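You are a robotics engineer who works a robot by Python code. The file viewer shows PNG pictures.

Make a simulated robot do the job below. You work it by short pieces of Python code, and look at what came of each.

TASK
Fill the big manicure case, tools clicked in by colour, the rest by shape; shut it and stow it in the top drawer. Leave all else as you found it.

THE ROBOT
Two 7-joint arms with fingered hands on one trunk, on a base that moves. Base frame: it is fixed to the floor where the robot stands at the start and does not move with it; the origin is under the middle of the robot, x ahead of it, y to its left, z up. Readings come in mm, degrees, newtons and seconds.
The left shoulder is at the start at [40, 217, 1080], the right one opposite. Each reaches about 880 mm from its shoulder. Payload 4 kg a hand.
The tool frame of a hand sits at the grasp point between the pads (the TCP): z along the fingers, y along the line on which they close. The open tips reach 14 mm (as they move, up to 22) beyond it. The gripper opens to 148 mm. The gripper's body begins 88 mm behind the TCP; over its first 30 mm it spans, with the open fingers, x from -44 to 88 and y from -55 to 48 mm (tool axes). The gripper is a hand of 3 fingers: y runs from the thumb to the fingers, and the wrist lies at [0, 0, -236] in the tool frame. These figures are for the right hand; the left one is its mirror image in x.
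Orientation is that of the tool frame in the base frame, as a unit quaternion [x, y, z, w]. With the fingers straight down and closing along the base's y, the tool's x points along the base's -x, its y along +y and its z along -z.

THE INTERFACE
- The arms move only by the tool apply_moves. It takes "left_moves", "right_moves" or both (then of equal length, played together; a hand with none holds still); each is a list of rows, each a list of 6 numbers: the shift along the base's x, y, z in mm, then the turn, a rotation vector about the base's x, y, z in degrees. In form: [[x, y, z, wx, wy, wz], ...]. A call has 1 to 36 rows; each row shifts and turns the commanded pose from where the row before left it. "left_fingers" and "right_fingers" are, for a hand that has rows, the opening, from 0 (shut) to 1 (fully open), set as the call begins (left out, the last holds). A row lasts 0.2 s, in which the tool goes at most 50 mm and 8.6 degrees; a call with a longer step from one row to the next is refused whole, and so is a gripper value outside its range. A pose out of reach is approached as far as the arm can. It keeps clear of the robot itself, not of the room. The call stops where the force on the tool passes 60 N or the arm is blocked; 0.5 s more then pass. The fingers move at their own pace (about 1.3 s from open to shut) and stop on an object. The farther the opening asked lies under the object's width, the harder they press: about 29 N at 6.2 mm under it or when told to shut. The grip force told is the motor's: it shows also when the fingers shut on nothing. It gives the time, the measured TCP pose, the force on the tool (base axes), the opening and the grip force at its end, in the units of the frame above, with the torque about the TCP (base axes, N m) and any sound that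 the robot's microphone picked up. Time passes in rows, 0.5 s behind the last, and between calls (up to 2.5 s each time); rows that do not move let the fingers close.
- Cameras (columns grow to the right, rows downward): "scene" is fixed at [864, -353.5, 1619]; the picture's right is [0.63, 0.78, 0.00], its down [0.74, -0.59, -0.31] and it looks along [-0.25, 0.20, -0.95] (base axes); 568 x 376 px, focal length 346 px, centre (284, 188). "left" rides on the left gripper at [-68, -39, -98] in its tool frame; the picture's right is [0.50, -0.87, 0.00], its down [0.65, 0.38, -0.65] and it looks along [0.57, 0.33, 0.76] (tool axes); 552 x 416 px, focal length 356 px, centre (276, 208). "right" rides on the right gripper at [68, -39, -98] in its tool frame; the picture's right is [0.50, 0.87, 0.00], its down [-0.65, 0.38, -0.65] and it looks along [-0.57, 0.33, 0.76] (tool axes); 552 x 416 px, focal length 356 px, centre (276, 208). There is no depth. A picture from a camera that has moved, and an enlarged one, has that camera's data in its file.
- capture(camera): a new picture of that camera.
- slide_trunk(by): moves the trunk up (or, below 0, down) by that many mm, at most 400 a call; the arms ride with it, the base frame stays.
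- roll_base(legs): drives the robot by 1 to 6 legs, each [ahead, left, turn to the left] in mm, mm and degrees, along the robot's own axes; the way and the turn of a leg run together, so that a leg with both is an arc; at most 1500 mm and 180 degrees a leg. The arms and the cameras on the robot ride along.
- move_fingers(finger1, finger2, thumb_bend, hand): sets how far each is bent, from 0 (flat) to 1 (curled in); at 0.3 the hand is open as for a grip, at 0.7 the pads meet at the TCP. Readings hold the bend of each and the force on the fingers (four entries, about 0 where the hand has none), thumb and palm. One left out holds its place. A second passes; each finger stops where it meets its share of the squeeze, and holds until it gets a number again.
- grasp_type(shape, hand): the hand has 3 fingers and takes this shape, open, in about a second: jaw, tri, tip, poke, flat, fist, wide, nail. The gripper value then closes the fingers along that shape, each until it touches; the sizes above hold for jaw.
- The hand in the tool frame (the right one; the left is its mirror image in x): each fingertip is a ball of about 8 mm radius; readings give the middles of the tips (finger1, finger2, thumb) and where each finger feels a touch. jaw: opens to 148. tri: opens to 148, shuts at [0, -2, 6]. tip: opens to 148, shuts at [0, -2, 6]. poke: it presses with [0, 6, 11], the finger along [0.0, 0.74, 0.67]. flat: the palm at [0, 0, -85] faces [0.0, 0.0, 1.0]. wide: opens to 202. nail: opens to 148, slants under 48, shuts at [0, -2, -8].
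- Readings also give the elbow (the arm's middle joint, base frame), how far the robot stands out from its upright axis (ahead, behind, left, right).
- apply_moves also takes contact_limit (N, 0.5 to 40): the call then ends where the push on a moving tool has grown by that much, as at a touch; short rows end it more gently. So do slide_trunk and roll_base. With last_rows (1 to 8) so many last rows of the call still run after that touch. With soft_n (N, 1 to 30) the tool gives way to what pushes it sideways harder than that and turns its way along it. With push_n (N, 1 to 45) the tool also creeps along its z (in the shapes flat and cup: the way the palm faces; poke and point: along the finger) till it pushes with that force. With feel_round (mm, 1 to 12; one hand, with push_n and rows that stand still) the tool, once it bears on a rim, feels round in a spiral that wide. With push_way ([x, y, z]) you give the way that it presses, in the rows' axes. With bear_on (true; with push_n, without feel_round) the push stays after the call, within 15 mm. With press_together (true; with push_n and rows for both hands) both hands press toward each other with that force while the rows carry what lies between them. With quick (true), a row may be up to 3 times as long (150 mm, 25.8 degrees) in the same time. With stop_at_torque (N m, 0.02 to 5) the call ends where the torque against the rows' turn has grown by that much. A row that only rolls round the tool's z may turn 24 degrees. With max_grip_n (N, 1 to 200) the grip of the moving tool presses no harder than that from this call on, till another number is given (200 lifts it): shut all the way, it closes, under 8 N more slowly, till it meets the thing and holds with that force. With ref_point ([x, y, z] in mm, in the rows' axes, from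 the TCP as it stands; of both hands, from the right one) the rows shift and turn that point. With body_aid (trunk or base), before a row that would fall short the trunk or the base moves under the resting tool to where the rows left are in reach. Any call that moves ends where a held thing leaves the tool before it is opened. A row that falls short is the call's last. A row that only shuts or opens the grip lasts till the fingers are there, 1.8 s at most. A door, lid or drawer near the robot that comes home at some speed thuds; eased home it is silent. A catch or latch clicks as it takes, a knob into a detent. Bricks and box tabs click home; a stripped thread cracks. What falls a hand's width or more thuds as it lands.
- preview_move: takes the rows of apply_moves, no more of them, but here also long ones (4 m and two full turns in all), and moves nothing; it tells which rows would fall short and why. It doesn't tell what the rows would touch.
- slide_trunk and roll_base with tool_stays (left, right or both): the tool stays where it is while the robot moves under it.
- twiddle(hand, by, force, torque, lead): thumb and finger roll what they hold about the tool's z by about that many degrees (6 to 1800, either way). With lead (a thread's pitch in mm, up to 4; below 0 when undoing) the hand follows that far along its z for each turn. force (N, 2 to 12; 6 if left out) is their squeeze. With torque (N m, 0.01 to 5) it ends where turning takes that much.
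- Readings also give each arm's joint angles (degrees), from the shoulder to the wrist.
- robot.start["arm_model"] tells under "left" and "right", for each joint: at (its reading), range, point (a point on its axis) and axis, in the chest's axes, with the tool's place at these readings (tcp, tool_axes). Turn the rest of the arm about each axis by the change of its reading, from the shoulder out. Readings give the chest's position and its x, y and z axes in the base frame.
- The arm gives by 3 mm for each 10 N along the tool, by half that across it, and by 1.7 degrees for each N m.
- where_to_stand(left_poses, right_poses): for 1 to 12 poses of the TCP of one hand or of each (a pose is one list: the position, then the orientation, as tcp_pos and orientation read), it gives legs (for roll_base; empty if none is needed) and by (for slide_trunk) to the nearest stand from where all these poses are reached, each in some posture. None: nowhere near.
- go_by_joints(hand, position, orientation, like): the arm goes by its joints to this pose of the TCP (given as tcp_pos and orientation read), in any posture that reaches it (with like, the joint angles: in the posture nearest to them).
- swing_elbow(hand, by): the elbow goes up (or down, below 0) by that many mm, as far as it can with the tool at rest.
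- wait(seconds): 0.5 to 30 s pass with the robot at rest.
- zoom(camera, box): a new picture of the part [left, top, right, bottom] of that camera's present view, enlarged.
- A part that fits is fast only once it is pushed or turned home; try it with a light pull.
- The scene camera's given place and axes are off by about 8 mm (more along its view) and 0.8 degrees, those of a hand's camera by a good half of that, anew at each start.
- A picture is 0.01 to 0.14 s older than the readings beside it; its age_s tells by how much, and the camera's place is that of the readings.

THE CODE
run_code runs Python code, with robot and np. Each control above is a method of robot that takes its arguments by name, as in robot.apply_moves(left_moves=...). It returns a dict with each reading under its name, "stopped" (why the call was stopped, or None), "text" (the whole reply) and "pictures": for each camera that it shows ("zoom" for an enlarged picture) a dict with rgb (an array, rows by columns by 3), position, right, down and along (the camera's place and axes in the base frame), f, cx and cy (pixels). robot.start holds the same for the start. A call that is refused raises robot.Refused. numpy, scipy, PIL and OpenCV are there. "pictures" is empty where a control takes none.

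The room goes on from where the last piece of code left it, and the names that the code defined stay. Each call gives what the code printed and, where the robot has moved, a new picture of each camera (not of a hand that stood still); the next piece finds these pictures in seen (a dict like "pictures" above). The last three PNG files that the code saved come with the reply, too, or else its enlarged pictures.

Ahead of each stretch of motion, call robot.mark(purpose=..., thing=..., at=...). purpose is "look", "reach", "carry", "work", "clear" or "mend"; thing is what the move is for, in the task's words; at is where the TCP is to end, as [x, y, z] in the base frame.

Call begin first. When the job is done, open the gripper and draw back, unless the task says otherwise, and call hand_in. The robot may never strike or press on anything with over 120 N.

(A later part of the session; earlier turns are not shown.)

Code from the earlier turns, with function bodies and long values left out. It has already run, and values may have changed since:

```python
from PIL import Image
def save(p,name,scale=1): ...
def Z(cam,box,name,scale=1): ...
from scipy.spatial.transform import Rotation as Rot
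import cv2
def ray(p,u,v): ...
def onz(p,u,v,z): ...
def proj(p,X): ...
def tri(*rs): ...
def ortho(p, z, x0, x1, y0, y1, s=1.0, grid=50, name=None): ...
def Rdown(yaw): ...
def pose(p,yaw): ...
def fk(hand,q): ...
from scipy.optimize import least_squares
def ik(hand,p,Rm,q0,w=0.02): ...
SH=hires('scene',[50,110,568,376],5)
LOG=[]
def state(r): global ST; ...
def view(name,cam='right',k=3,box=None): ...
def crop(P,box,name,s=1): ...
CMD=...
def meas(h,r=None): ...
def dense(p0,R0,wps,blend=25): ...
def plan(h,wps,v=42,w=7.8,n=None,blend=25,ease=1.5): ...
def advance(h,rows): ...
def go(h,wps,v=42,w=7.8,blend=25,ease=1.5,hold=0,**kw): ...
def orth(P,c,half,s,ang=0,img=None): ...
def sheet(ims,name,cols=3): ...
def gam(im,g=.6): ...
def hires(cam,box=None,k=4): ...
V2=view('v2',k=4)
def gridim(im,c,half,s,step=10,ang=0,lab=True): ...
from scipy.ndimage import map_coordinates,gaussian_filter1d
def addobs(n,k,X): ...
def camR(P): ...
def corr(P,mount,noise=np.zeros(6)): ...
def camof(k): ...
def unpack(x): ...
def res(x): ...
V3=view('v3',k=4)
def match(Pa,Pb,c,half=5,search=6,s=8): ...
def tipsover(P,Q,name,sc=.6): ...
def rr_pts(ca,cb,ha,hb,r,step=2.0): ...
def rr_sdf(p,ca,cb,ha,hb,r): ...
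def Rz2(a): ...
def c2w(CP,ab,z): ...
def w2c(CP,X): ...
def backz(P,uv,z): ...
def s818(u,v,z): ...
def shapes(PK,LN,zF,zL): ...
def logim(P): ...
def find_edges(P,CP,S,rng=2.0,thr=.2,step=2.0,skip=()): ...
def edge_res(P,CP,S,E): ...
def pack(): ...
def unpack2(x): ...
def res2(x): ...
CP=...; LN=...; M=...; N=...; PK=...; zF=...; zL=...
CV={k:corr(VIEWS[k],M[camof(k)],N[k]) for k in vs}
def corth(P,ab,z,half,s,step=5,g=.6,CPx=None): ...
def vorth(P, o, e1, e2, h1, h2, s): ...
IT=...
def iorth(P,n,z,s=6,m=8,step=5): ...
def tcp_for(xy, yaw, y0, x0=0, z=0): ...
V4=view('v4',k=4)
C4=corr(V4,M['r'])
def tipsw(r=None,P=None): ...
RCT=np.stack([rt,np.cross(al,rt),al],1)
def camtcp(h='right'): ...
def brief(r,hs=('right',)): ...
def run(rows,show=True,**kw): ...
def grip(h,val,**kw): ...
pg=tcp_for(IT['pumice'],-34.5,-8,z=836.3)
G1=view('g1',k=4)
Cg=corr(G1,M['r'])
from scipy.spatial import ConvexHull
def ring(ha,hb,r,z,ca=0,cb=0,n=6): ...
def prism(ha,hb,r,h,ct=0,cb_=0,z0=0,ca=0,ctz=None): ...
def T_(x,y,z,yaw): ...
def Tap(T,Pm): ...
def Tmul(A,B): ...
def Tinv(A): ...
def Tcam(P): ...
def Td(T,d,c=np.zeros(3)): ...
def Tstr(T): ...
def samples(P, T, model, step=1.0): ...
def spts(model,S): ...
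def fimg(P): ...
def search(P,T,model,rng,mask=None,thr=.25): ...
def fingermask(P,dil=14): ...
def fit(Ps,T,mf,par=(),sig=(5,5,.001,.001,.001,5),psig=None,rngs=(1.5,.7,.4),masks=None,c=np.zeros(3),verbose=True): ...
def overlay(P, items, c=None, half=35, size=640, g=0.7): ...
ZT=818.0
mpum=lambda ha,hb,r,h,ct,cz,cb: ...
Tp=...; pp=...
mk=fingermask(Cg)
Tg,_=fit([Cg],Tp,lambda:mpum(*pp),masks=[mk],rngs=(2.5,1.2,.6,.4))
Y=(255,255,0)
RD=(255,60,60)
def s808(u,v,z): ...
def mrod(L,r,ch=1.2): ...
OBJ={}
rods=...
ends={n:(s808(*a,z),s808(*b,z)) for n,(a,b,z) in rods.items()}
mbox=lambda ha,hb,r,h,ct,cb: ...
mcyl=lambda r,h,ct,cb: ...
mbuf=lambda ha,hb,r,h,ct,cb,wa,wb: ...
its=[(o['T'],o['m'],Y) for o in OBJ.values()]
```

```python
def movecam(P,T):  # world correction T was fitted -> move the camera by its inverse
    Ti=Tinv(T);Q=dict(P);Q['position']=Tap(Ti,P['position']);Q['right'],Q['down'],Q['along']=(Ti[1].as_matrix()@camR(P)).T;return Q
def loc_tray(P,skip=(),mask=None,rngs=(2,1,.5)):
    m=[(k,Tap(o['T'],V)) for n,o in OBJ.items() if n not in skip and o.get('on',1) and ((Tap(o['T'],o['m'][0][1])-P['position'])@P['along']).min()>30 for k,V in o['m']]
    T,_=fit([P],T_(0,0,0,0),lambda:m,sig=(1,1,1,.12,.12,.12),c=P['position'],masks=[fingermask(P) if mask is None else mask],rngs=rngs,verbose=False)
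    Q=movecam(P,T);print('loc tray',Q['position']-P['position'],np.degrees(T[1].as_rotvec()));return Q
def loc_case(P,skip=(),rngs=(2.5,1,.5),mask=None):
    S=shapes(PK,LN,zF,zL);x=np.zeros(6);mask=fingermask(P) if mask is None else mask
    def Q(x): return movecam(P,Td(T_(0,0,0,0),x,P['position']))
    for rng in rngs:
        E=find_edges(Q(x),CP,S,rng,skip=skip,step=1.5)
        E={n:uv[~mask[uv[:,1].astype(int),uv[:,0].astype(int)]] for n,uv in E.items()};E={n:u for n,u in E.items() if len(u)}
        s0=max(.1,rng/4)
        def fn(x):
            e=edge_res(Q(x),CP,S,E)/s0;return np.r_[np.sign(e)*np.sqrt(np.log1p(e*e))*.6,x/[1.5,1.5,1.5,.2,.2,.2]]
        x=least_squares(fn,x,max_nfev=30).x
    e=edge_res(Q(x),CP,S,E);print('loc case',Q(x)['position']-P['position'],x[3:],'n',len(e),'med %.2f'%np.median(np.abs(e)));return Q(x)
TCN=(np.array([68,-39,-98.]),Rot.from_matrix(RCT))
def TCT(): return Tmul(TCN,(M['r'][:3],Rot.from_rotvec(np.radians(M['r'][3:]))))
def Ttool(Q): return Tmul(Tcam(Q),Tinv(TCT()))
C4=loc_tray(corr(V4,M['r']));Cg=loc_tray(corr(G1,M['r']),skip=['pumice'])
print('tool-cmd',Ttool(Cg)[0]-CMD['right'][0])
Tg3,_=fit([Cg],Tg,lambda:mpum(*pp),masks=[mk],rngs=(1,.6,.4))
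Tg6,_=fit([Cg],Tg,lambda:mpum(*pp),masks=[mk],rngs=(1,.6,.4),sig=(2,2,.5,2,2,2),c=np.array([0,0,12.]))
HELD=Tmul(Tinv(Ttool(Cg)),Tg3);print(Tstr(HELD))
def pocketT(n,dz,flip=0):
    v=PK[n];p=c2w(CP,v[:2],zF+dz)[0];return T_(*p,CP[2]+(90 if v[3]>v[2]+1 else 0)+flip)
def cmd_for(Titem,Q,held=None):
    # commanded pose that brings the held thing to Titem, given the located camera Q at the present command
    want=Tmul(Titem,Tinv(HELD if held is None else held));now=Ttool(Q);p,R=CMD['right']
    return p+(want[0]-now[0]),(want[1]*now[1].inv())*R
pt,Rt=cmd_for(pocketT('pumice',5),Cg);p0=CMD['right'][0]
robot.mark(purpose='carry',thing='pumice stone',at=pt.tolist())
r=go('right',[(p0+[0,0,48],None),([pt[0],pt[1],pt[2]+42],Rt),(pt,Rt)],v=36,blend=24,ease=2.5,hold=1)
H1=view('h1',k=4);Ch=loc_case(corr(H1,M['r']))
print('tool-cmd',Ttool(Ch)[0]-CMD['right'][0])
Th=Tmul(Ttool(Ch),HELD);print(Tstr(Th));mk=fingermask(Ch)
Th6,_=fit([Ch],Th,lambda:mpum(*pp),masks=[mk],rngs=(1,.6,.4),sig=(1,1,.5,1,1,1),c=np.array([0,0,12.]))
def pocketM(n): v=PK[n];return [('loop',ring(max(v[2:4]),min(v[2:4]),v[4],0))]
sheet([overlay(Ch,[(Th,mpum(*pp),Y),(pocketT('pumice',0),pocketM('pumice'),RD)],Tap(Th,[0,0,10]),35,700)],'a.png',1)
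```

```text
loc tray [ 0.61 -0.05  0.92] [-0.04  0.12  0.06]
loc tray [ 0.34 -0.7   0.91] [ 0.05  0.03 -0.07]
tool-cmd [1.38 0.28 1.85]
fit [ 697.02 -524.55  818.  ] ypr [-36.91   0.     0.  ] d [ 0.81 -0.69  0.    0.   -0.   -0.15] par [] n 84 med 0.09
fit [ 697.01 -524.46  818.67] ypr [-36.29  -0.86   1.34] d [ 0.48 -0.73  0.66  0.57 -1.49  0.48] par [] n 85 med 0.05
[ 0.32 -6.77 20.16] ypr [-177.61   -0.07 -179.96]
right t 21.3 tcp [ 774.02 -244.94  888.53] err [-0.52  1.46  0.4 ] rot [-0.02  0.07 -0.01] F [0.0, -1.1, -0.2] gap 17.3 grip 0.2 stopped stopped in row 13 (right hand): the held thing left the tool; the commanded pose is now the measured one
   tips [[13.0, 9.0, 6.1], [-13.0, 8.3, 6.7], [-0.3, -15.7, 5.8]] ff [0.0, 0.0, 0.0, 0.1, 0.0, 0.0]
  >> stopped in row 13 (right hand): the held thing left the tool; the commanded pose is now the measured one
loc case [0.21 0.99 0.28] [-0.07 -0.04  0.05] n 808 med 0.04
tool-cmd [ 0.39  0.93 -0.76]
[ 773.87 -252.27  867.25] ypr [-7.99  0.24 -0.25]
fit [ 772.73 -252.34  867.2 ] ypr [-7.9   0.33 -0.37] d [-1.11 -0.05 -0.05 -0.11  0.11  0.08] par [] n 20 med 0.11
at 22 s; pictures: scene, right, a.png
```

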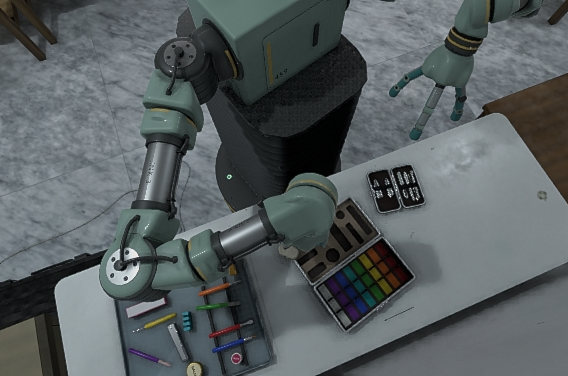

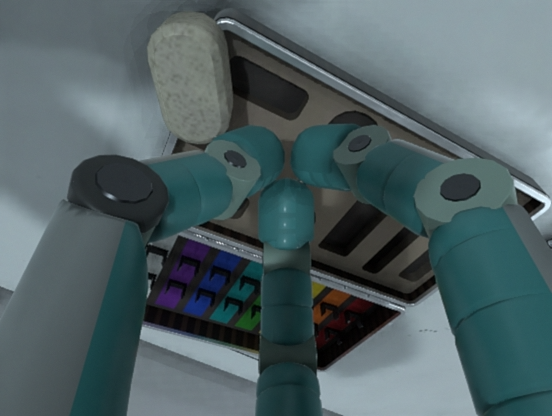

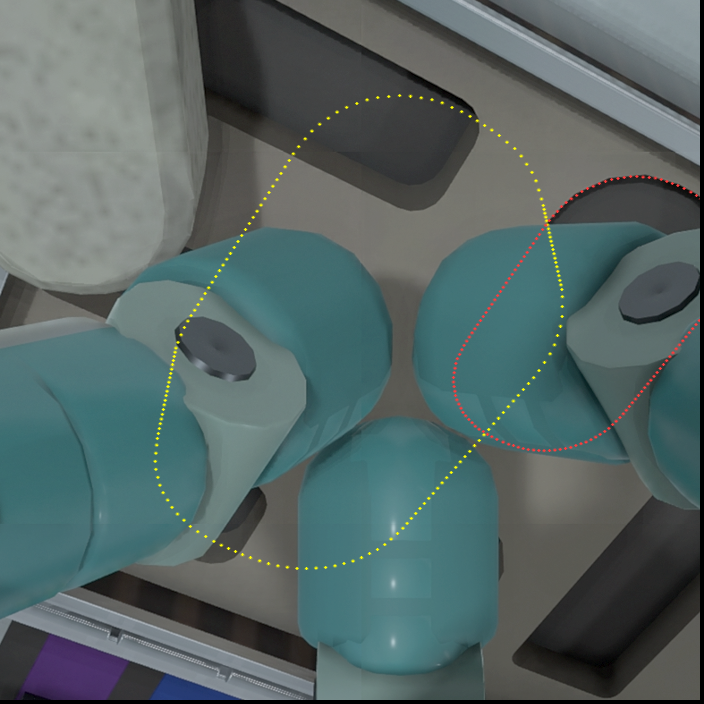

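```python
print(r['text'])
H1=view('h1',k=4);Ch=loc_case(corr(H1,M['r']))
L3=view('l3','left',k=5,box=[150,140,400,300]);CL=corr(L3,M['l'])
S3=hires('scene',[260,215,330,285],6);CS=corr(S3,M['s'],N['s'])
sheet([gam(CS['rgb']),gam(cv2.resize(CL['rgb'],None,fx=.8,fy=.8))],'a.png',2)
crop(H1,[400,0,1500,800],'b.png')
```

```text
time_s: 21.3
left_tcp_pos: [734.7, 116.7, 963.7]
left_orientation: [0.935, -0.292, 0.136, 0.149]
left_contact_force: [-0.6, -0.3, -0.7]
left_moment: [-0.01, 0.01, 0.02]
left_finger_gap: 147.7
left_grip_force: 0.1
left_shape: jaw
left_bend: [0.3, 0.3, 0.3]
left_finger forces: [0.0, 0.0, 0.0, 0.1, 0.0, 0.1]
left_fingertips: [[-70.2, 40.7, 5.8], [71.3, 40.9, 5.7], [0.1, -82.0, 5.9]]
left_joint angles: [77.4, 48.5, -47.9, 139.5, -120.6, 118.4, 105.1]
left_elbow: [674.2, 446.3, 1044.6]
right_tcp_pos: [773.5, -244.3, 888.6]
right_orientation: [0.047, 0.999, -0.002, -0.001]
right_contact_force: [0.0, -1.1, -0.2]
right_moment: [0.08, -0.04, 0.0]
right_finger_gap: 17.3
right_grip_force: 0.2
right_shape: tip
right_bend: [0.66, 0.66, 0.65]
right_finger forces: [0.0, 0.0, 0.0, 0.1, 0.0, 0.0]
right_fingertips: [[13.0, 9.0, 6.1], [-13.0, 8.3, 6.7], [-0.3, -15.7, 5.8]]
right_joint angles: [88.4, 49.1, -78.5, 126.0, -127.7, 123.0, 129.9]
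right_elbow: [680.9, -504.1, 1077.9]
right joints allow a turn about the tool's z of: [70.0, -310.0]
trunk travel left (down, up): [-252.0, 254.0]
robot x, y, heading: [376.7, -28.4, 0.1]
stands out: [454.0, 276.0, 551.0, 543.0]
chest position: [382.9, -31.4, 1081.0]
chest axes: [[1.0, 0.0005, -0.0036], [-0.0005, 1.0, 0.0007], [0.0036, -0.0006, 1.0]]
stopped in row 13 (right hand): the held thing left the tool; the commanded pose is now the measured one
loc case [0.11 0.91 0.18] [-0.09 -0.02  0.03] n 808 med 0.05
at 22 s; pictures: b.png
```

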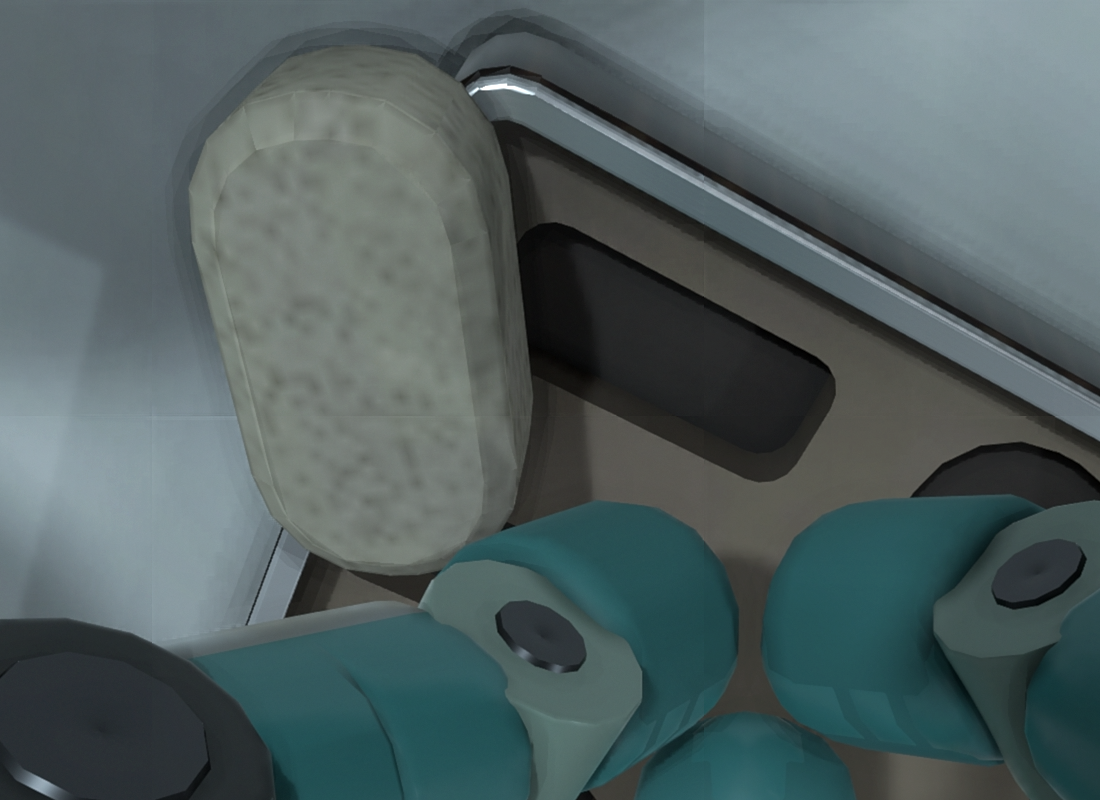

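```python
c0=backz(Ch,[400+340,345],854.5)[0];e1=backz(Ch,[400+320,140],854.5)[0];e2=backz(Ch,[400+380,560],854.5)[0];print(c0,e1,e2)
T0=T_(c0[0],c0[1],834,np.degrees(np.arctan2(*(e2-e1)[[1,0]])))
Tq,_=fit([Ch],T0,lambda:mpum(*pp),masks=[fingermask(Ch)],rngs=(3,2,1,.5),sig=(5,5,3,8,8,8),c=np.array([0,0,12.]))
CL=loc_case(CL,mask=np.zeros(CL['rgb'].shape[:2],bool))
print(w2c(CP,Tq[0]))
sheet([overlay(P,[(Tq,mpum(*pp),Y)],Tap(Tq,[0,0,10]),45,480) for P in(Ch,CL,CS)],'c.png',3)
```

```text
[ 771.67 -289.22  854.5 ] [ 754.99 -295.37  854.5 ] [ 792.14 -279.58  854.5 ]
fit [ 773.23 -286.96  834.53] ypr [25.81 -0.16 -0.08] d [ 1.53  2.26  0.53 -0.   -0.18  2.78] par [] n 148 med 0.05
loc case [ 1.82 -1.94  0.28] [-0.02 -0.02 -0.09] n 1215 med 0.05
[[-92.02 -98.29]]
at 22 s; pictures: c.png
```

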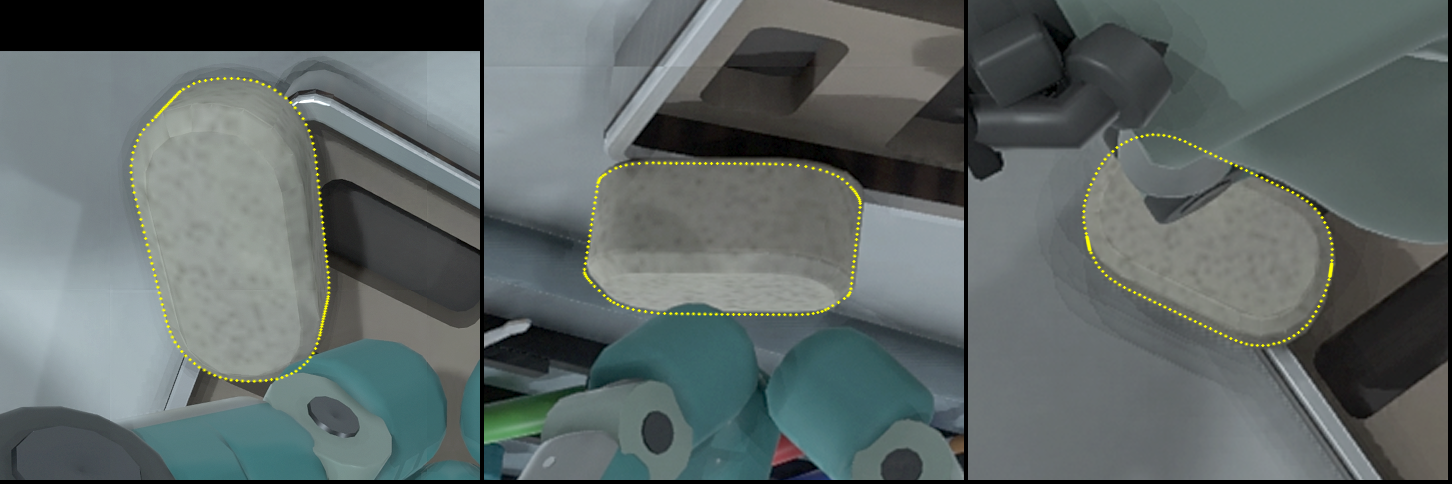

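```python
def bend(r): return float(0.3+(82-r)/185)
def fingers(rf,rt,rf2=None):
    a={}
    if rf is not None: a.update(finger1=bend(rf),finger2=bend(rf if rf2 is None else rf2))
    if rt is not None: a.update(thumb_bend=bend(rt))
    r=state(robot.move_fingers(hand='right',**a));brief(r);return r
def Tcmd(Q,Twant):
    now=Ttool(Q);p,R=CMD['right'];return p+(Twant[0]-now[0]),(Twant[1]*now[1].inv())*R
def graspT(T,y0,h,x0=0,flip=0):
    yaw=T[1].as_euler('ZYX',degrees=True)[0]+flip
    return (tcp_for(T[0],yaw,y0,x0,T[0][2]+h+6),Rdown(yaw))
pg,Rg=Tcmd(Ch,graspT(Tq,-5.5,12))
robot.mark(purpose='mend',thing='pumice stone',at=pg.tolist())
r=go('right',[([pg[0],pg[1],884],Rg)],v=20,hold=1,right_fingers=47/148)
r=go('right',[(pg,Rg)],v=10)
G2=view('g2',k=4);Cg=loc_case(corr(G2,M['r']));print('tool-cmd',Ttool(Cg)[0]-CMD['right'][0])
Tq2,_=fit([Cg],Tq,lambda:mpum(*pp),masks=[fingermask(Cg)],rngs=(1.5,1,.5),sig=(2,2,1,2,2,2),c=np.array([0,0,12.]))
print(Tstr(Tmul(Tinv(Ttool(Cg)),Tq2)))
sheet([overlay(Cg,[(Tq2,mpum(*pp),Y)],Tap(Tq,[0,0,10]),45,600)],'a.png',1)
```

```text
right t 24.3 tcp [ 770.56 -283.11  883.62] err [ 0.11 -0.16 -0.38] rot [ 0.06  0.11 -0.18] F [-0.7, 0.4, 0.0] gap 46.0 grip 0.1 stopped None
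   tips [[27.3, 15.9, 5.5], [-27.7, 15.9, 6.1], [0.2, -32.3, 6.5]] ff [0.1, 0.1, 0.0, 0.0, 0.0, 0.1]
right t 25.6 tcp [ 771.8  -282.55  854.77] err [1.35 0.39 1.48] rot [ 0.03  0.15 -0.17] F [0.0, 0.1, -0.5] gap 46.0 grip 0.0 stopped None
   tips [[27.3, 15.9, 5.5], [-27.7, 15.9, 6.1], [0.2, -32.3, 6.5]] ff [0.0, 0.0, 0.0, 0.0, 0.0, 0.0]
loc case [-1.89  0.07 -2.26] [-0.09 -0.02  0.06] n 1036 med 0.03
tool-cmd [-0.51  0.58 -0.69]
fit [ 773.37 -287.48  834.22] ypr [25.75 -0.39 -0.01] d [ 0.1  -0.55 -0.32  0.16 -0.18 -0.06] par [] n 141 med 0.04
[-0.88 -6.17 18.36] ypr [179.91   0.39 179.75]
at 26 s; pictures: scene, right, a.png
```

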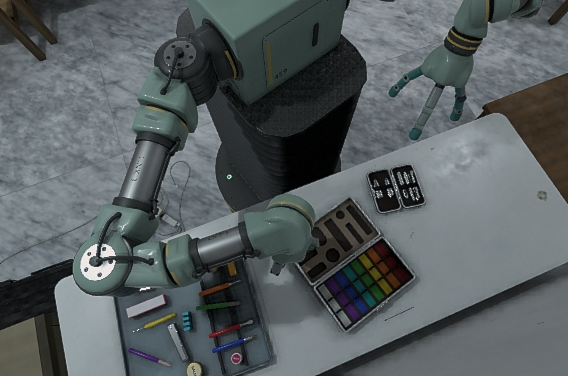

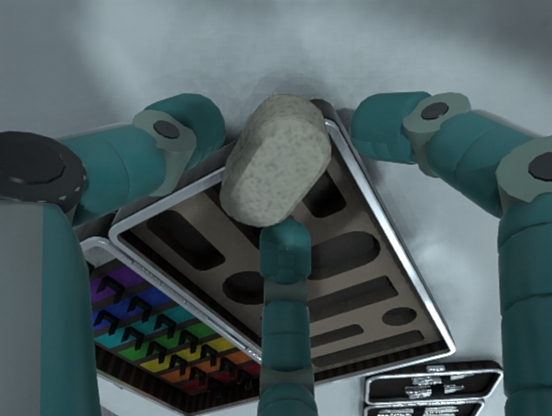

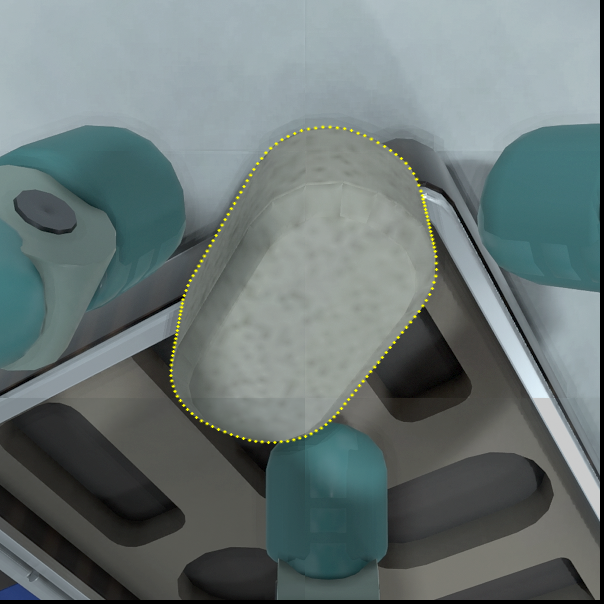

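```python
r=fingers(22.3,20)
G3=view('g3',k=4);Cg=loc_case(corr(G3,M['r']));print('tool-cmd',Ttool(Cg)[0]-CMD['right'][0])
Tq3,_=fit([Cg],Tq2,lambda:mpum(*pp),masks=[fingermask(Cg)],rngs=(2.5,1.5,1,.5),sig=(2,2,1,3,3,3),c=np.array([0,0,12.]))
HELD=Tmul(Tinv(Ttool(Cg)),Tq3);print(Tstr(HELD))
sheet([overlay(Cg,[(Tq3,mpum(*pp),Y)],Tap(Tq,[0,0,10]),45,600)],'a.png',1)
```

```text
right t 27.1 tcp [ 771.85 -282.86  854.89] err [1.41 0.08 1.6 ] rot [ 0.02  0.11 -0.17] F [0.28, -0.15, 0.31] gap 25.6 grip 7.2 stopped None
   tips [[20.7, 14.3, 7.7], [-21.9, 13.8, 7.0], [0.1, -21.1, 6.1]] ff [4.1, 4.1, 0.0, 0.0, 6.9, 0.0]
  >> right_touch: [[16.6, 8.6, 7.0], [-20.6, 8.2, 6.4], [-0.3, -15.3, 6.0]]
loc case [-2.15 -0.23 -2.26] [-0.09  0.06  0.06] n 708 med 0.03
tool-cmd [-0.58 -0.04 -0.53]
fit [ 771.67 -286.91  834.8 ] ypr [22.3  -0.01  0.06] d [-1.63  0.59  0.59 -0.09  0.38 -3.45] par [] n 96 med 0.05
[ 0.11 -4.37 17.95] ypr [-176.64   -0.08  179.87]
at 27 s; pictures: scene, right, a.png
```

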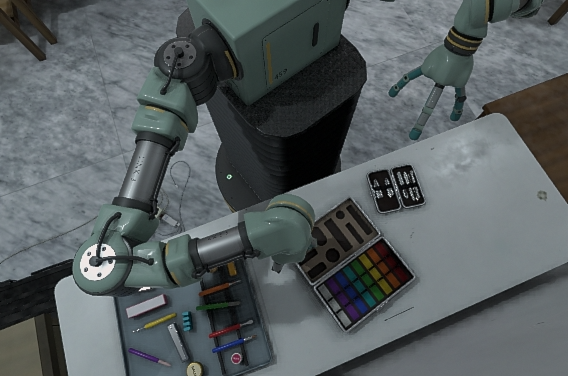

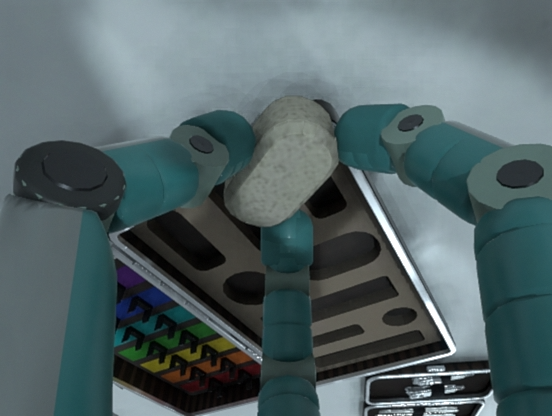

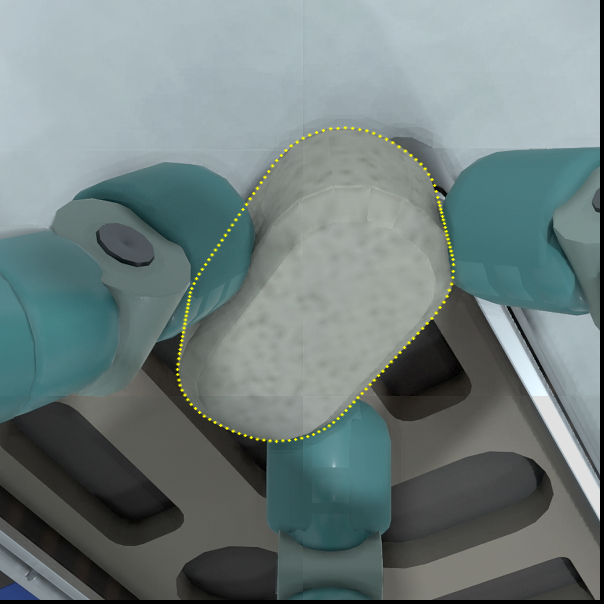

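```python
pt,Rt=cmd_for(pocketT('pumice',4),Cg);p0=CMD['right'][0]
robot.mark(purpose='carry',thing='pumice stone',at=pt.tolist())
r=go('right',[(p0+[0,0,14],None),([pt[0],pt[1],p0[2]+14],Rt),(pt,Rt)],v=18,blend=10,ease=1.5,hold=1)
H1=view('h1',k=4);Ch=loc_case(corr(H1,M['r']))
print('tool-cmd',Ttool(Ch)[0]-CMD['right'][0])
Th=Tmul(Ttool(Ch),HELD);print(Tstr(Th));mk=fingermask(Ch)
Th6,_=fit([Ch],Th,lambda:mpum(*pp),masks=[mk],rngs=(1.5,1,.6,.4),sig=(1,1,.5,1,1,1),c=np.array([0,0,12.]))
print(Tstr(pocketT('pumice',0)))
def leftview():
    L=view('lx','left',k=5,box=[160,150,390,262]);return loc_case(corr(L,M['l']),mask=np.zeros(L['rgb'].shape[:2],bool),skip=DONE)
DONE=[]
CL=leftview()
it=[(Th6,mpum(*pp),Y),(pocketT('pumice',0),pocketM('pumice'),RD)]
sheet([overlay(P,it,Tap(Th,[0,0,10]),35,600) for P in(Ch,CL)],'a.png',2)
```

```text
right t 29.2 tcp [ 786.51 -204.28  848.06] err [-1.82  0.19  2.15] rot [-0.24  0.15  0.02] F [0.1, 0.1, 0.3] gap 25.6 grip 7.2 stopped None
   tips [[20.4, 12.9, 6.7], [-22.2, 12.8, 7.6], [0.1, -21.1, 6.1]] ff [3.9, 4.2, 0.1, 0.1, 7.0, 0.0]
  >> right_touch: [[16.9, 9.1, 7.3], [-19.5, 7.2, 7.0], [-0.5, -15.6, 5.5]]
loc case [ 0.16 -0.28 -1.87] [-0.06 -0.01  0.02] n 837 med 0.05
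tool-cmd [-1.67 -0.01  0.31]
[ 786.53 -208.92  828.28] ypr [-3.27  0.14 -0.31]
fit [ 786.07 -209.41  828.63] ypr [-3.79 -0.95 -0.29] d [-0.69 -0.49  0.35 -0.05 -1.09 -0.52] par [] n 96 med 0.07
[ 787.65 -208.85  823.42] ypr [-3.5  0.   0. ]
loc case [ 0.87 -2.11 -0.45] [-0.   -0.07 -0.05] n 979 med 0.05
at 29 s; pictures: scene, right, a.png
```

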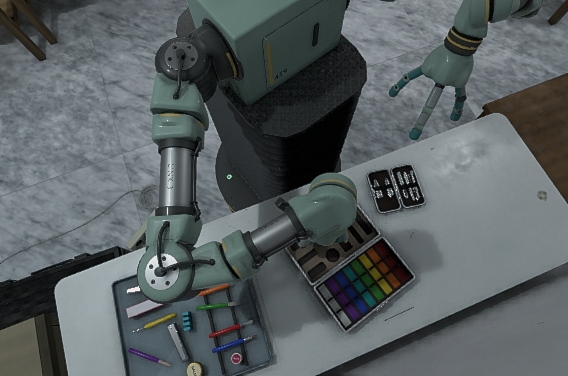

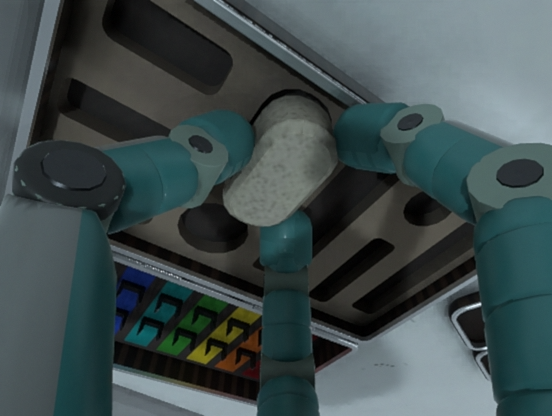

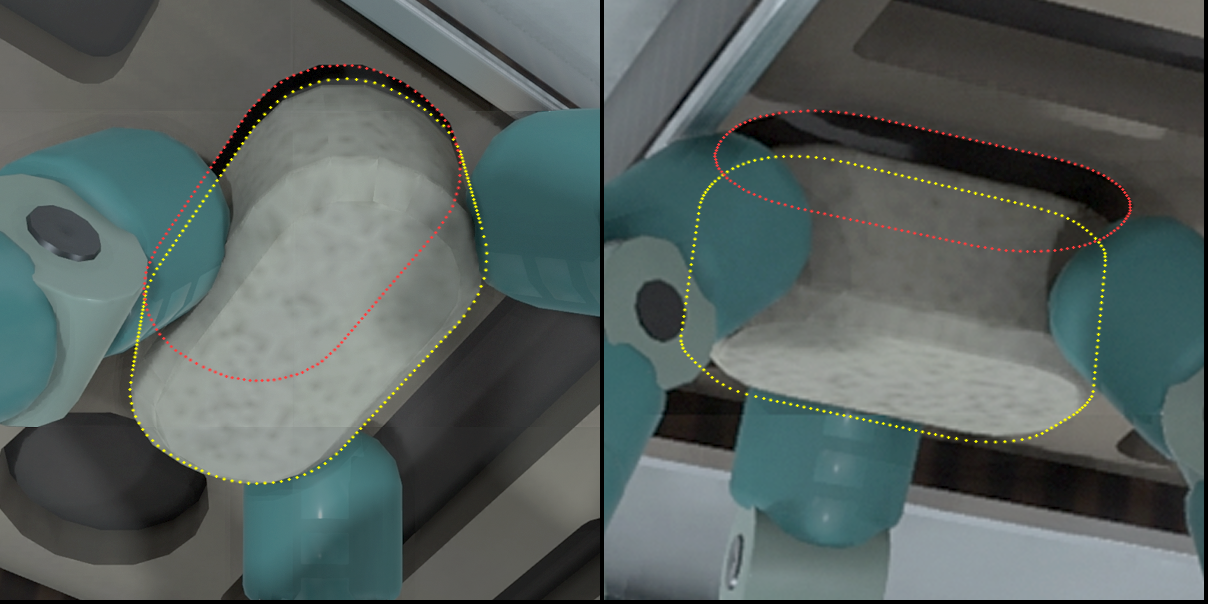

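```python
mkL=fingermask(CL,6)
Th7,_=fit([Ch,CL],Th6,lambda:mpum(*pp),masks=[mk,mkL],rngs=(1.5,1,.6,.4),sig=(1,1,1,1,1,1),c=np.array([0,0,12.]))
it=[(Th7,mpum(*pp),Y),(pocketT('pumice',0),pocketM('pumice'),RD)]
sheet([overlay(P,it,Tap(Th,[0,0,10]),35,600) for P in(Ch,CL)],'a.png',2)
HELD=Tmul(Tinv(Ttool(Ch)),Th7)
pt,Rt=cmd_for(pocketT('pumice',2),Ch);print(pt-CMD['right'][0],np.degrees((Rt*CMD['right'][1].inv()).as_rotvec()))
```

```text
fit [ 786.4  -209.33  827.63] ypr [-4.03 -1.35 -2.42] d [ 0.28  0.53 -1.01 -2.15 -0.25 -0.29] par [] n 156 med 0.09
[ 1.6  -0.33 -2.02] [2.5  1.18 0.56]
at 29 s; pictures: a.png
```

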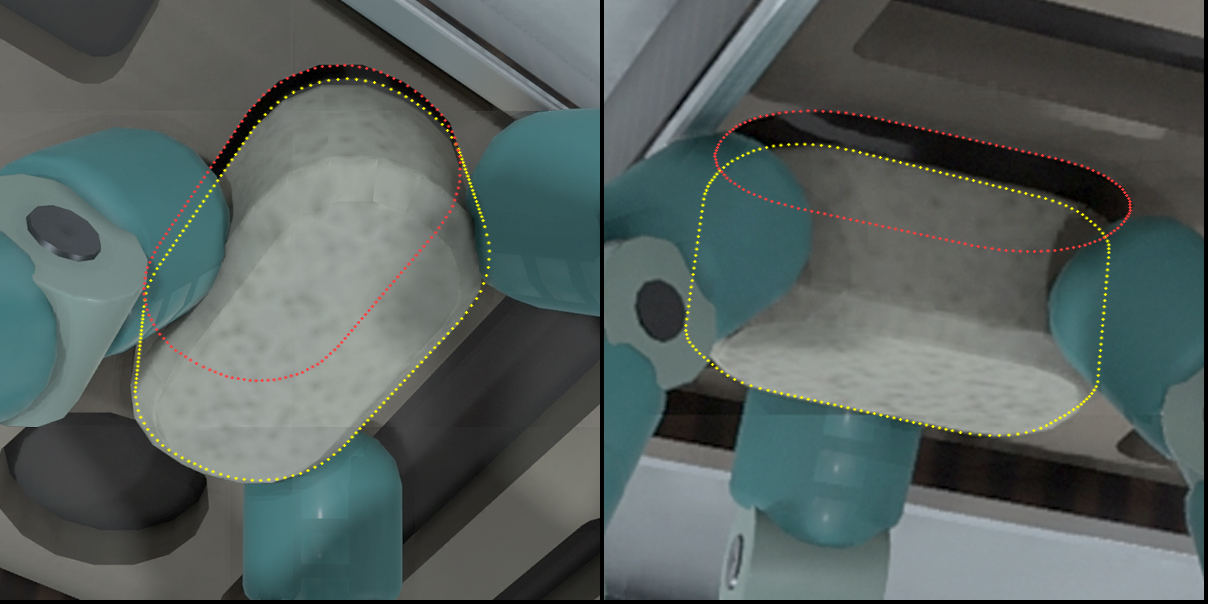

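```python
p0,R0_=CMD['right']
rows=np.array([[1.35,.5,-1.5,0,0,.4],[0,0,-1.5,0,0,0],[0,0,-2,0,0,0],[0,0,-2,0,0,0],[0,0,-2,0,0,0],[0,0,-1.5,0,0,0]])
r=run({'right':rows},contact_limit=3)
H2=view('h2',k=4);Ch=loc_case(corr(H2,M['r']),skip=['pumice'])
Th=Tmul(Ttool(Ch),HELD);print(Tstr(Th),Ttool(Ch)[0])
CL=leftview()
it=[(Th,mpum(*pp),Y),(pocketT('pumice',0),pocketM('pumice'),RD)]
sheet([overlay(P,it,Tap(Th,[0,0,10]),35,500) for P in(Ch,CL)],'a.png',2)
```

```text
right t 30.8 tcp [ 791.21 -204.86  841.63] err [0. 0. 0.] rot [-0.21  0.09 -0.4 ] F [-0.9, 0.7, 0.7] gap 25.6 grip 7.5 stopped stopped in row 6 (right hand): the force on the tool changed by as much as was asked; the commanded pose now lies on the row's line, as far along as the tool got
   tips [[22.3, 13.3, 7.4], [-22.2, 12.8, 7.6], [0.1, -21.1, 6.1]] ff [4.0, 4.6, 0.0, 0.1, 7.1, 0.0]
  >> right_touch: [[16.7, 8.4, 7.6], [-19.7, 8.3, 7.2], [0.0, -16.2, 6.1]]
  >> stopped in row 6 (right hand): the force on the tool changed by as much as was asked; the commanded pose now lies on the row's line, as far along as the tool got
loc case [-1.34  0.34 -0.52] [-0.04 -0.02 -0.05] n 792 med 0.05
[ 789.55 -209.25  822.53] ypr [-3.97 -1.39 -2.42] [ 789.79 -204.4   841.12]
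loc case [ 0.85 -2.17 -0.55] [ 0.   -0.06 -0.05] n 959 med 0.05
at 31 s; pictures: scene, right, a.png
```

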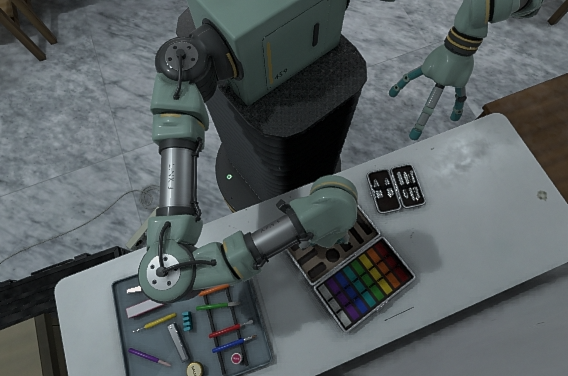

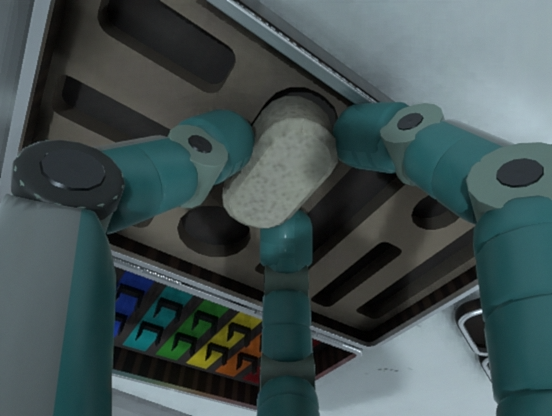

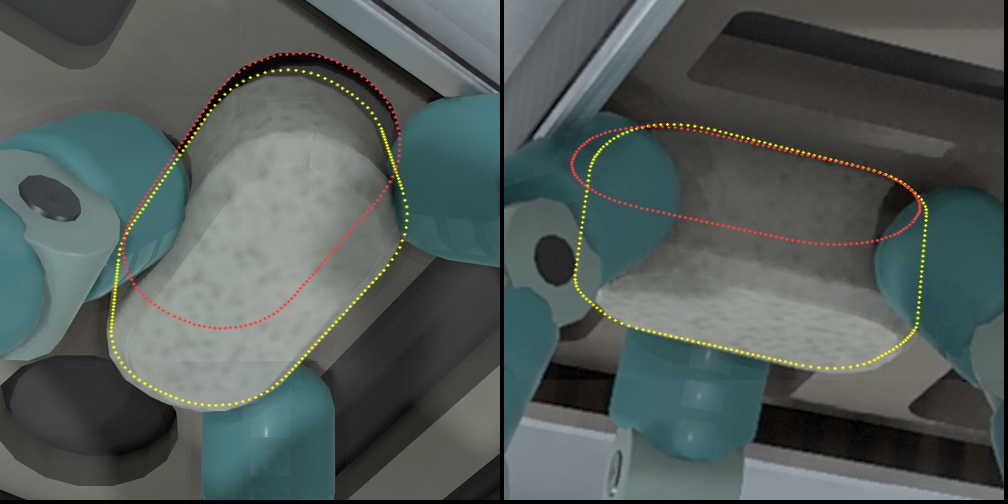

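```python
CMD['right'][0]=Ttool(Ch)[0].copy()
r=run({'right':np.array([[-1.9,.4,1.0,0,0,0],[0,0,0,0,0,0]])})
def quickloc(k=2,skip=None):
    P=view('q',k=k);return loc_case(corr(P,M['r']),skip=DONE+['pumice'] if skip is None else skip)
Ch=quickloc();print(Ttool(Ch)[0],Tstr(Tmul(Ttool(Ch),HELD)))
r=state(robot.wait(seconds=0.5));Ch=quickloc();print(Ttool(Ch)[0],Tstr(Tmul(Ttool(Ch),HELD)))
```

```text
right t 31.5 tcp [ 788.74 -202.9   843.01] err [0.85 1.1  0.89] rot [-0.2   0.12 -0.36] F [1.5, -0.9, -0.4] gap 25.1 grip 9.0 stopped None
   tips [[21.9, 13.0, 7.0], [-22.2, 12.8, 7.6], [0.1, -21.1, 6.1]] ff [5.7, 4.2, 0.0, 0.0, 7.4, 0.1]
  >> right_touch: [[19.7, 9.7, 8.5], [-20.6, 7.9, 6.1], [0.9, -14.7, 5.9]]
loc case [-0.2  -0.85 -1.18] [-0.05  0.04 -0.02] n 748 med 0.05
[ 788.59 -203.65  841.91] [ 788.36 -208.49  823.32] ypr [-3.97 -1.42 -2.39]
loc case [ 0.01 -0.95 -1.11] [-0.04  0.04 -0.06] n 739 med 0.05
[ 788.53 -203.58  842.05] [ 788.29 -208.42  823.46] ypr [-3.9  -1.41 -2.4 ]
at 32 s; pictures: scene, 385_zoom.png, 386_zoom.png, 387_zoom.png
```

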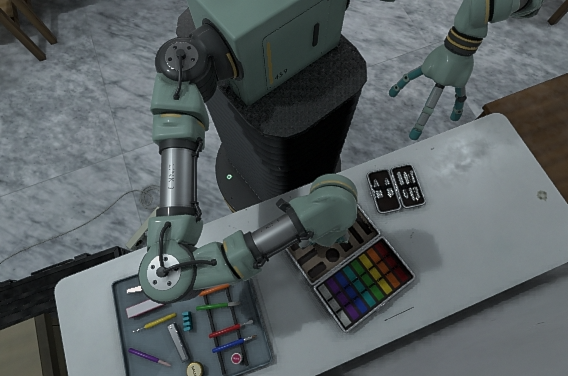

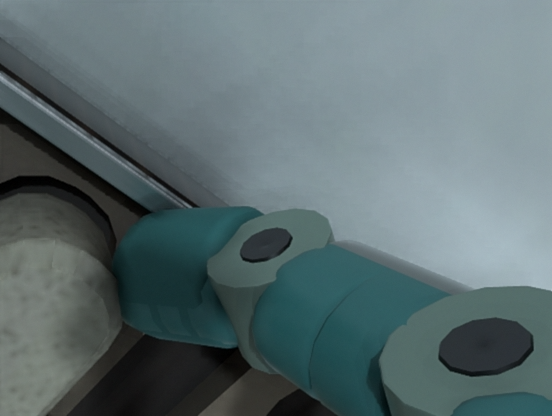

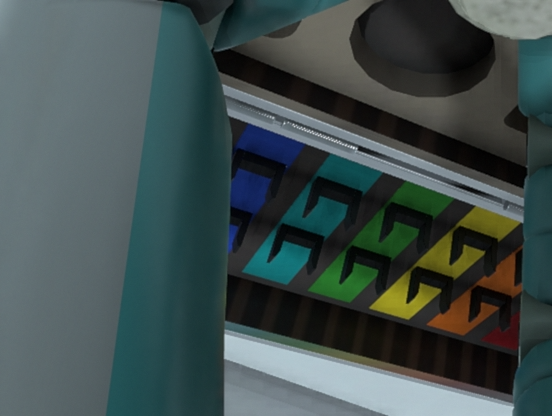

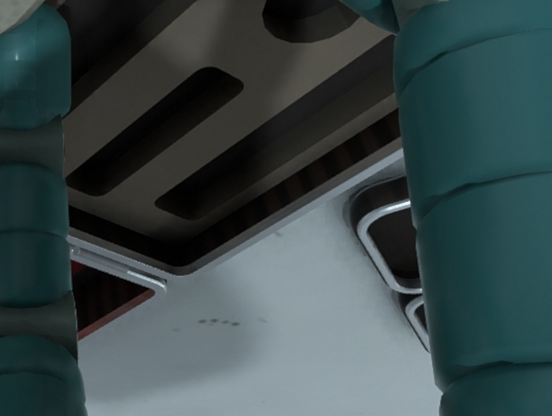

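```python
robot.mark(purpose='clear',thing='pumice stone',at=(CMD['right'][0]+[0,0,25]).tolist())
r=fingers(None,29)
H2=view('h2',k=4);Ch=loc_case(corr(H2,M['r']),skip=['pumice']);CL=leftview()
Ts,_=fit([Ch],pocketT('pumice',-7.4),lambda:mpum(*pp),masks=[fingermask(Ch)],rngs=(2,1,.6,.4),sig=(1,1,3,2,2,1),c=np.array([0,0,12.]))
it=[(pocketT('pumice',-7.4),mpum(*pp),Y),(pocketT('pumice',0),pocketM('pumice'),RD)]
sheet([overlay(P,it,Tap(Th,[0,0,10]),35,500) for P in(Ch,CL)],'a.png',2)
```

```text
right t 33.5 tcp [ 788.22 -203.29  843.03] err [0.32 0.71 0.91] rot [-0.21  0.19 -0.34] F [0.22, -0.06, -0.17] gap 27.4 grip 0.0 stopped None
   tips [[16.9, 8.3, 5.6], [-19.2, 8.3, 5.0], [-0.5, -31.7, 6.4]] ff [0.4, 0.3, 0.0, 0.0, 0.8, 0.0]
  >> right_touch: [-, [-17.3, -0.4, 5.4], [-0.8, -23.5, 6.5]]
loc case [-0.04 -1.   -1.13] [-0.03  0.03 -0.06] n 823 med 0.05
loc case [ 0.55 -2.55 -0.47] [ 0.   -0.07 -0.14] n 1011 med 0.05
fit [ 787.39 -208.49  819.8 ] ypr [-3.4   1.01 -0.51] d [-0.04  0.45  3.77 -0.45  1.04  0.11] par [] n 45 med 0.10
at 33 s; pictures: scene, a.png
```

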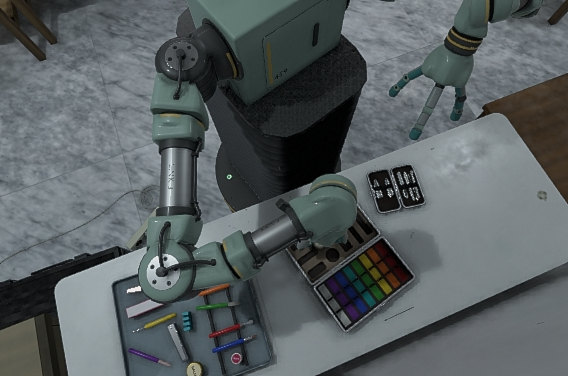

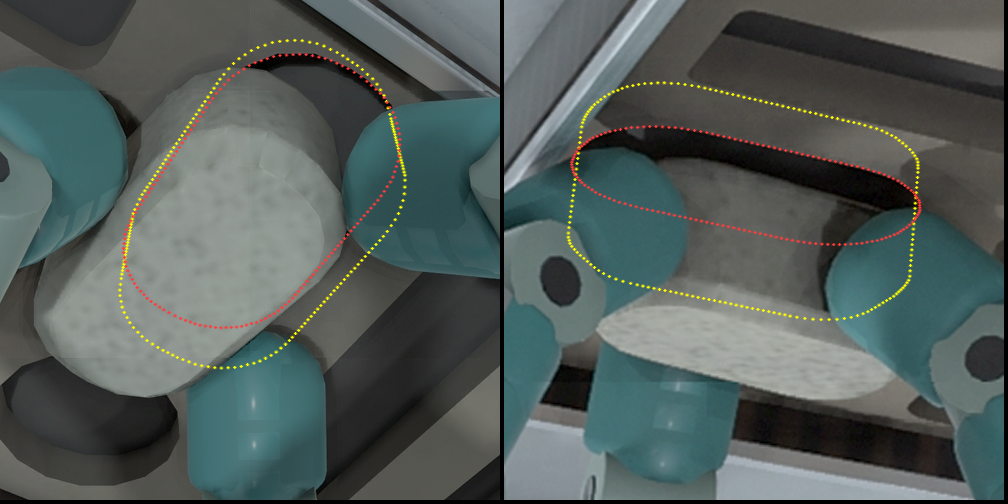

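```python
robot.mark(purpose='mend',thing='pumice stone',at=CMD['right'][0].tolist())
r=fingers(None,22)
H2=view('h2',k=4);Ch=loc_case(corr(H2,M['r']),skip=['pumice']);CL=leftview()
T0=Td(pocketT('pumice',0),np.array([1,-5.5,0,0,0,3.]))
Ts,_=fit([Ch],T0,lambda:mpum(*pp),masks=[fingermask(Ch)],rngs=(4,2.5,1.5,1,.6,.4),sig=(3,3,.5,2,2,6),c=np.array([0,0,12.]))
it=[(Ts,mpum(*pp),Y),(pocketT('pumice',0),pocketM('pumice'),RD)]
sheet([overlay(P,it,Tap(Th,[0,0,10]),35,500) for P in(Ch,CL)],'a.png',2)
```

```text
right t 34.4 tcp [ 788.24 -203.35  843.23] err [0.35 0.66 1.11] rot [-0.25  0.17 -0.34] F [-0.12, -0.42, 0.81] gap 25.6 grip 2.1 stopped None
   tips [[16.9, 8.3, 5.6], [-19.2, 8.3, 5.0], [0.1, -27.3, 7.3]] ff [0.8, 1.1, 0.0, 0.0, 2.1, 0.0]
  >> right_touch: [[12.1, 3.9, 5.8], [-17.2, 2.3, 4.6], [-1.4, -22.2, 6.9]]
loc case [ 0.03 -0.97 -1.06] [-0.03  0.04 -0.06] n 800 med 0.05
loc case [ 0.56 -2.58 -0.48] [ 0.   -0.06 -0.14] n 1002 med 0.05
fit [ 793.01 -213.84  823.56] ypr [-6.16 -1.04  0.42] d [ 4.13  0.44  0.14  0.36 -1.07 -5.65] par [] n 80 med 0.12
at 34 s; pictures: scene, a.png
```

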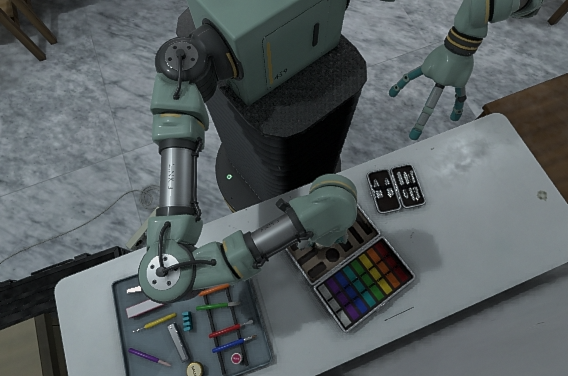

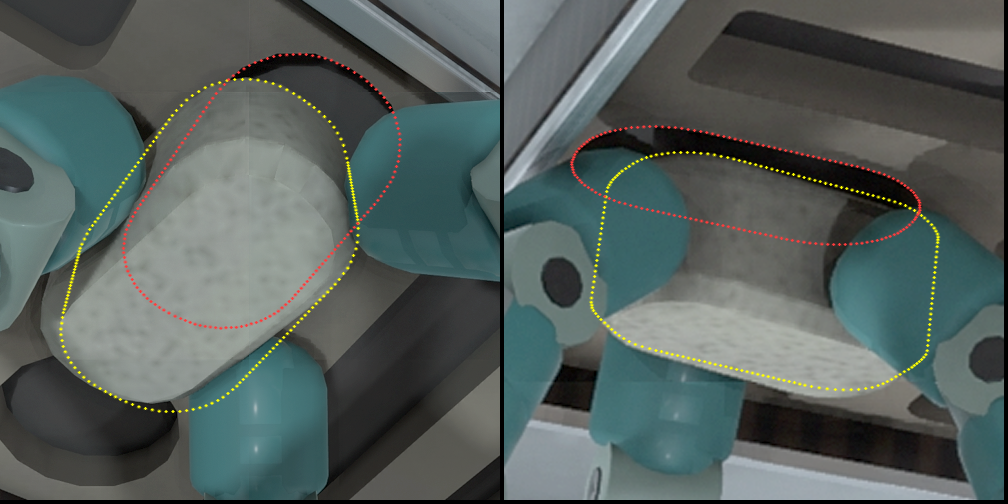

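```python
for l in LOG[3:]:
    t=np.array(l['right_fingertips']);print(l['time_s'],l['right_shape'],l['right_bend'],np.hypot(t[:,0],t[:,1]),t[:,2],l['right_finger forces'],l['right_finger_gap'],l['right_grip_force'])
print([bend(x) for x in(22.3,20,29,22)])
T0=Td(pocketT('pumice',0),np.array([5,-7,0,0,0,-9.]))
Ts,_=fit([Ch],T0,lambda:mpum(*pp),masks=[fingermask(Ch)],rngs=(3,2,1.5,1,.6,.4),sig=(3,3,.5,2,2,6),c=np.array([0,0,12.]))
it=[(Ts,mpum(*pp),Y),(pocketT('pumice',0),pocketM('pumice'),RD)]
sheet([overlay(P,it,Tap(Th,[0,0,10]),35,500) for P in(Ch,CL)],'a.png',2)
print(Tstr(Tmul(Tinv(Ttool(Ch)),Ts)))
```

```text
10.2 nail [0.3, 0.3, 0.3] [82.   81.96 82.3 ] [6.4 6.6 6. ] [0.0, 0.1, 0.0, 0.1, 0.1, 0.0] 148.1 0.0
12.3 nail [0.65, 0.64, 0.49] [27.37 26.42 29.2 ] [-8.5 -9.1 -6.3] [0.0, 0.0, 0.0, 0.0, 0.1, 0.1] 47.8 0.0
13.2 tip [0.33, 0.33, 0.32] [76.23 75.9  81.7 ] [7.8 6.7 6.2] [0.0, 0.0, 0.0, 0.1, 0.0, 0.0] 141.1 0.1
15.4 tip [0.6, 0.6, 0.56] [26.29 26.22 32.6 ] [5.5 5.3 5.7] [0.1, 0.1, 0.0, 0.1, 0.1, 0.0] 45.9 0.1
17.1 tip [0.58, 0.58, 0.58] [30.4  30.64 30.4 ] [5.7 6.  6.2] [0.1, 0.0, 0.0, 0.0, 0.0, 0.0] 45.2 0.1
18.4 tip [0.65, 0.63, 0.61] [19.17 21.75 24.3 ] [4.4 3.9 6.2] [4.7, 5.1, 0.1, 0.0, 7.9, 0.0] 32.6 5.1
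21.3 tip [0.66, 0.66, 0.65] [15.81 15.42 15.7 ] [6.1 6.7 5.8] [0.0, 0.0, 0.0, 0.1, 0.0, 0.0] 17.3 0.2
24.3 tip [0.57, 0.57, 0.58] [31.59 31.94 32.3 ] [5.5 6.1 6.5] [0.1, 0.1, 0.0, 0.0, 0.0, 0.1] 46.0 0.1
25.6 tip [0.57, 0.57, 0.58] [31.59 31.94 32.3 ] [5.5 6.1 6.5] [0.0, 0.0, 0.0, 0.0, 0.0, 0.0] 46.0 0.0
27.1 fingers [0.6, 0.6, 0.63] [25.16 25.89 21.1 ] [7.7 7.  6.1] [4.1, 4.1, 0.0, 0.0, 6.9, 0.0] 25.6 7.2
29.2 fingers [0.6, 0.6, 0.63] [24.14 25.63 21.1 ] [6.7 7.6 6.1] [3.9, 4.2, 0.1, 0.1, 7.0, 0.0] 25.6 7.2
30.8 fingers [0.6, 0.6, 0.63] [25.96 25.63 21.1 ] [7.4 7.6 6.1] [4.0, 4.6, 0.0, 0.1, 7.1, 0.0] 25.6 7.5
31.5 fingers [0.61, 0.6, 0.63] [25.47 25.63 21.1 ] [7.  7.6 6.1] [5.7, 4.2, 0.0, 0.0, 7.4, 0.1] 25.1 9.0
32.1 fingers [0.61, 0.6, 0.63] [25.47 25.63 21.1 ] [7.  7.6 6.1] [5.9, 4.2, 0.1, 0.0, 7.3, 0.0] 25.1 8.4
33.5 fingers [0.64, 0.64, 0.58] [18.83 20.92 31.7 ] [5.6 5.  6.4] [0.4, 0.3, 0.0, 0.0, 0.8, 0.0] 27.4 0.0
34.4 fingers [0.64, 0.63, 0.6] [18.83 20.92 27.3 ] [5.6 5.  7.3] [0.8, 1.1, 0.0, 0.0, 2.1, 0.0] 25.6 2.1
[0.6227027027027028, 0.6351351351351351, 0.5864864864864865, 0.6243243243243244]
fit [ 792.7  -215.51  823.88] ypr [-15.53  -1.44   0.49] d [-0.27  0.31  0.45  0.13 -1.51 -3.02] par [] n 98 med 0.07
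[ -4.38 -11.25  18.38] ypr [-164.26    1.42 -179.28]
at 34 s; pictures: a.png
```

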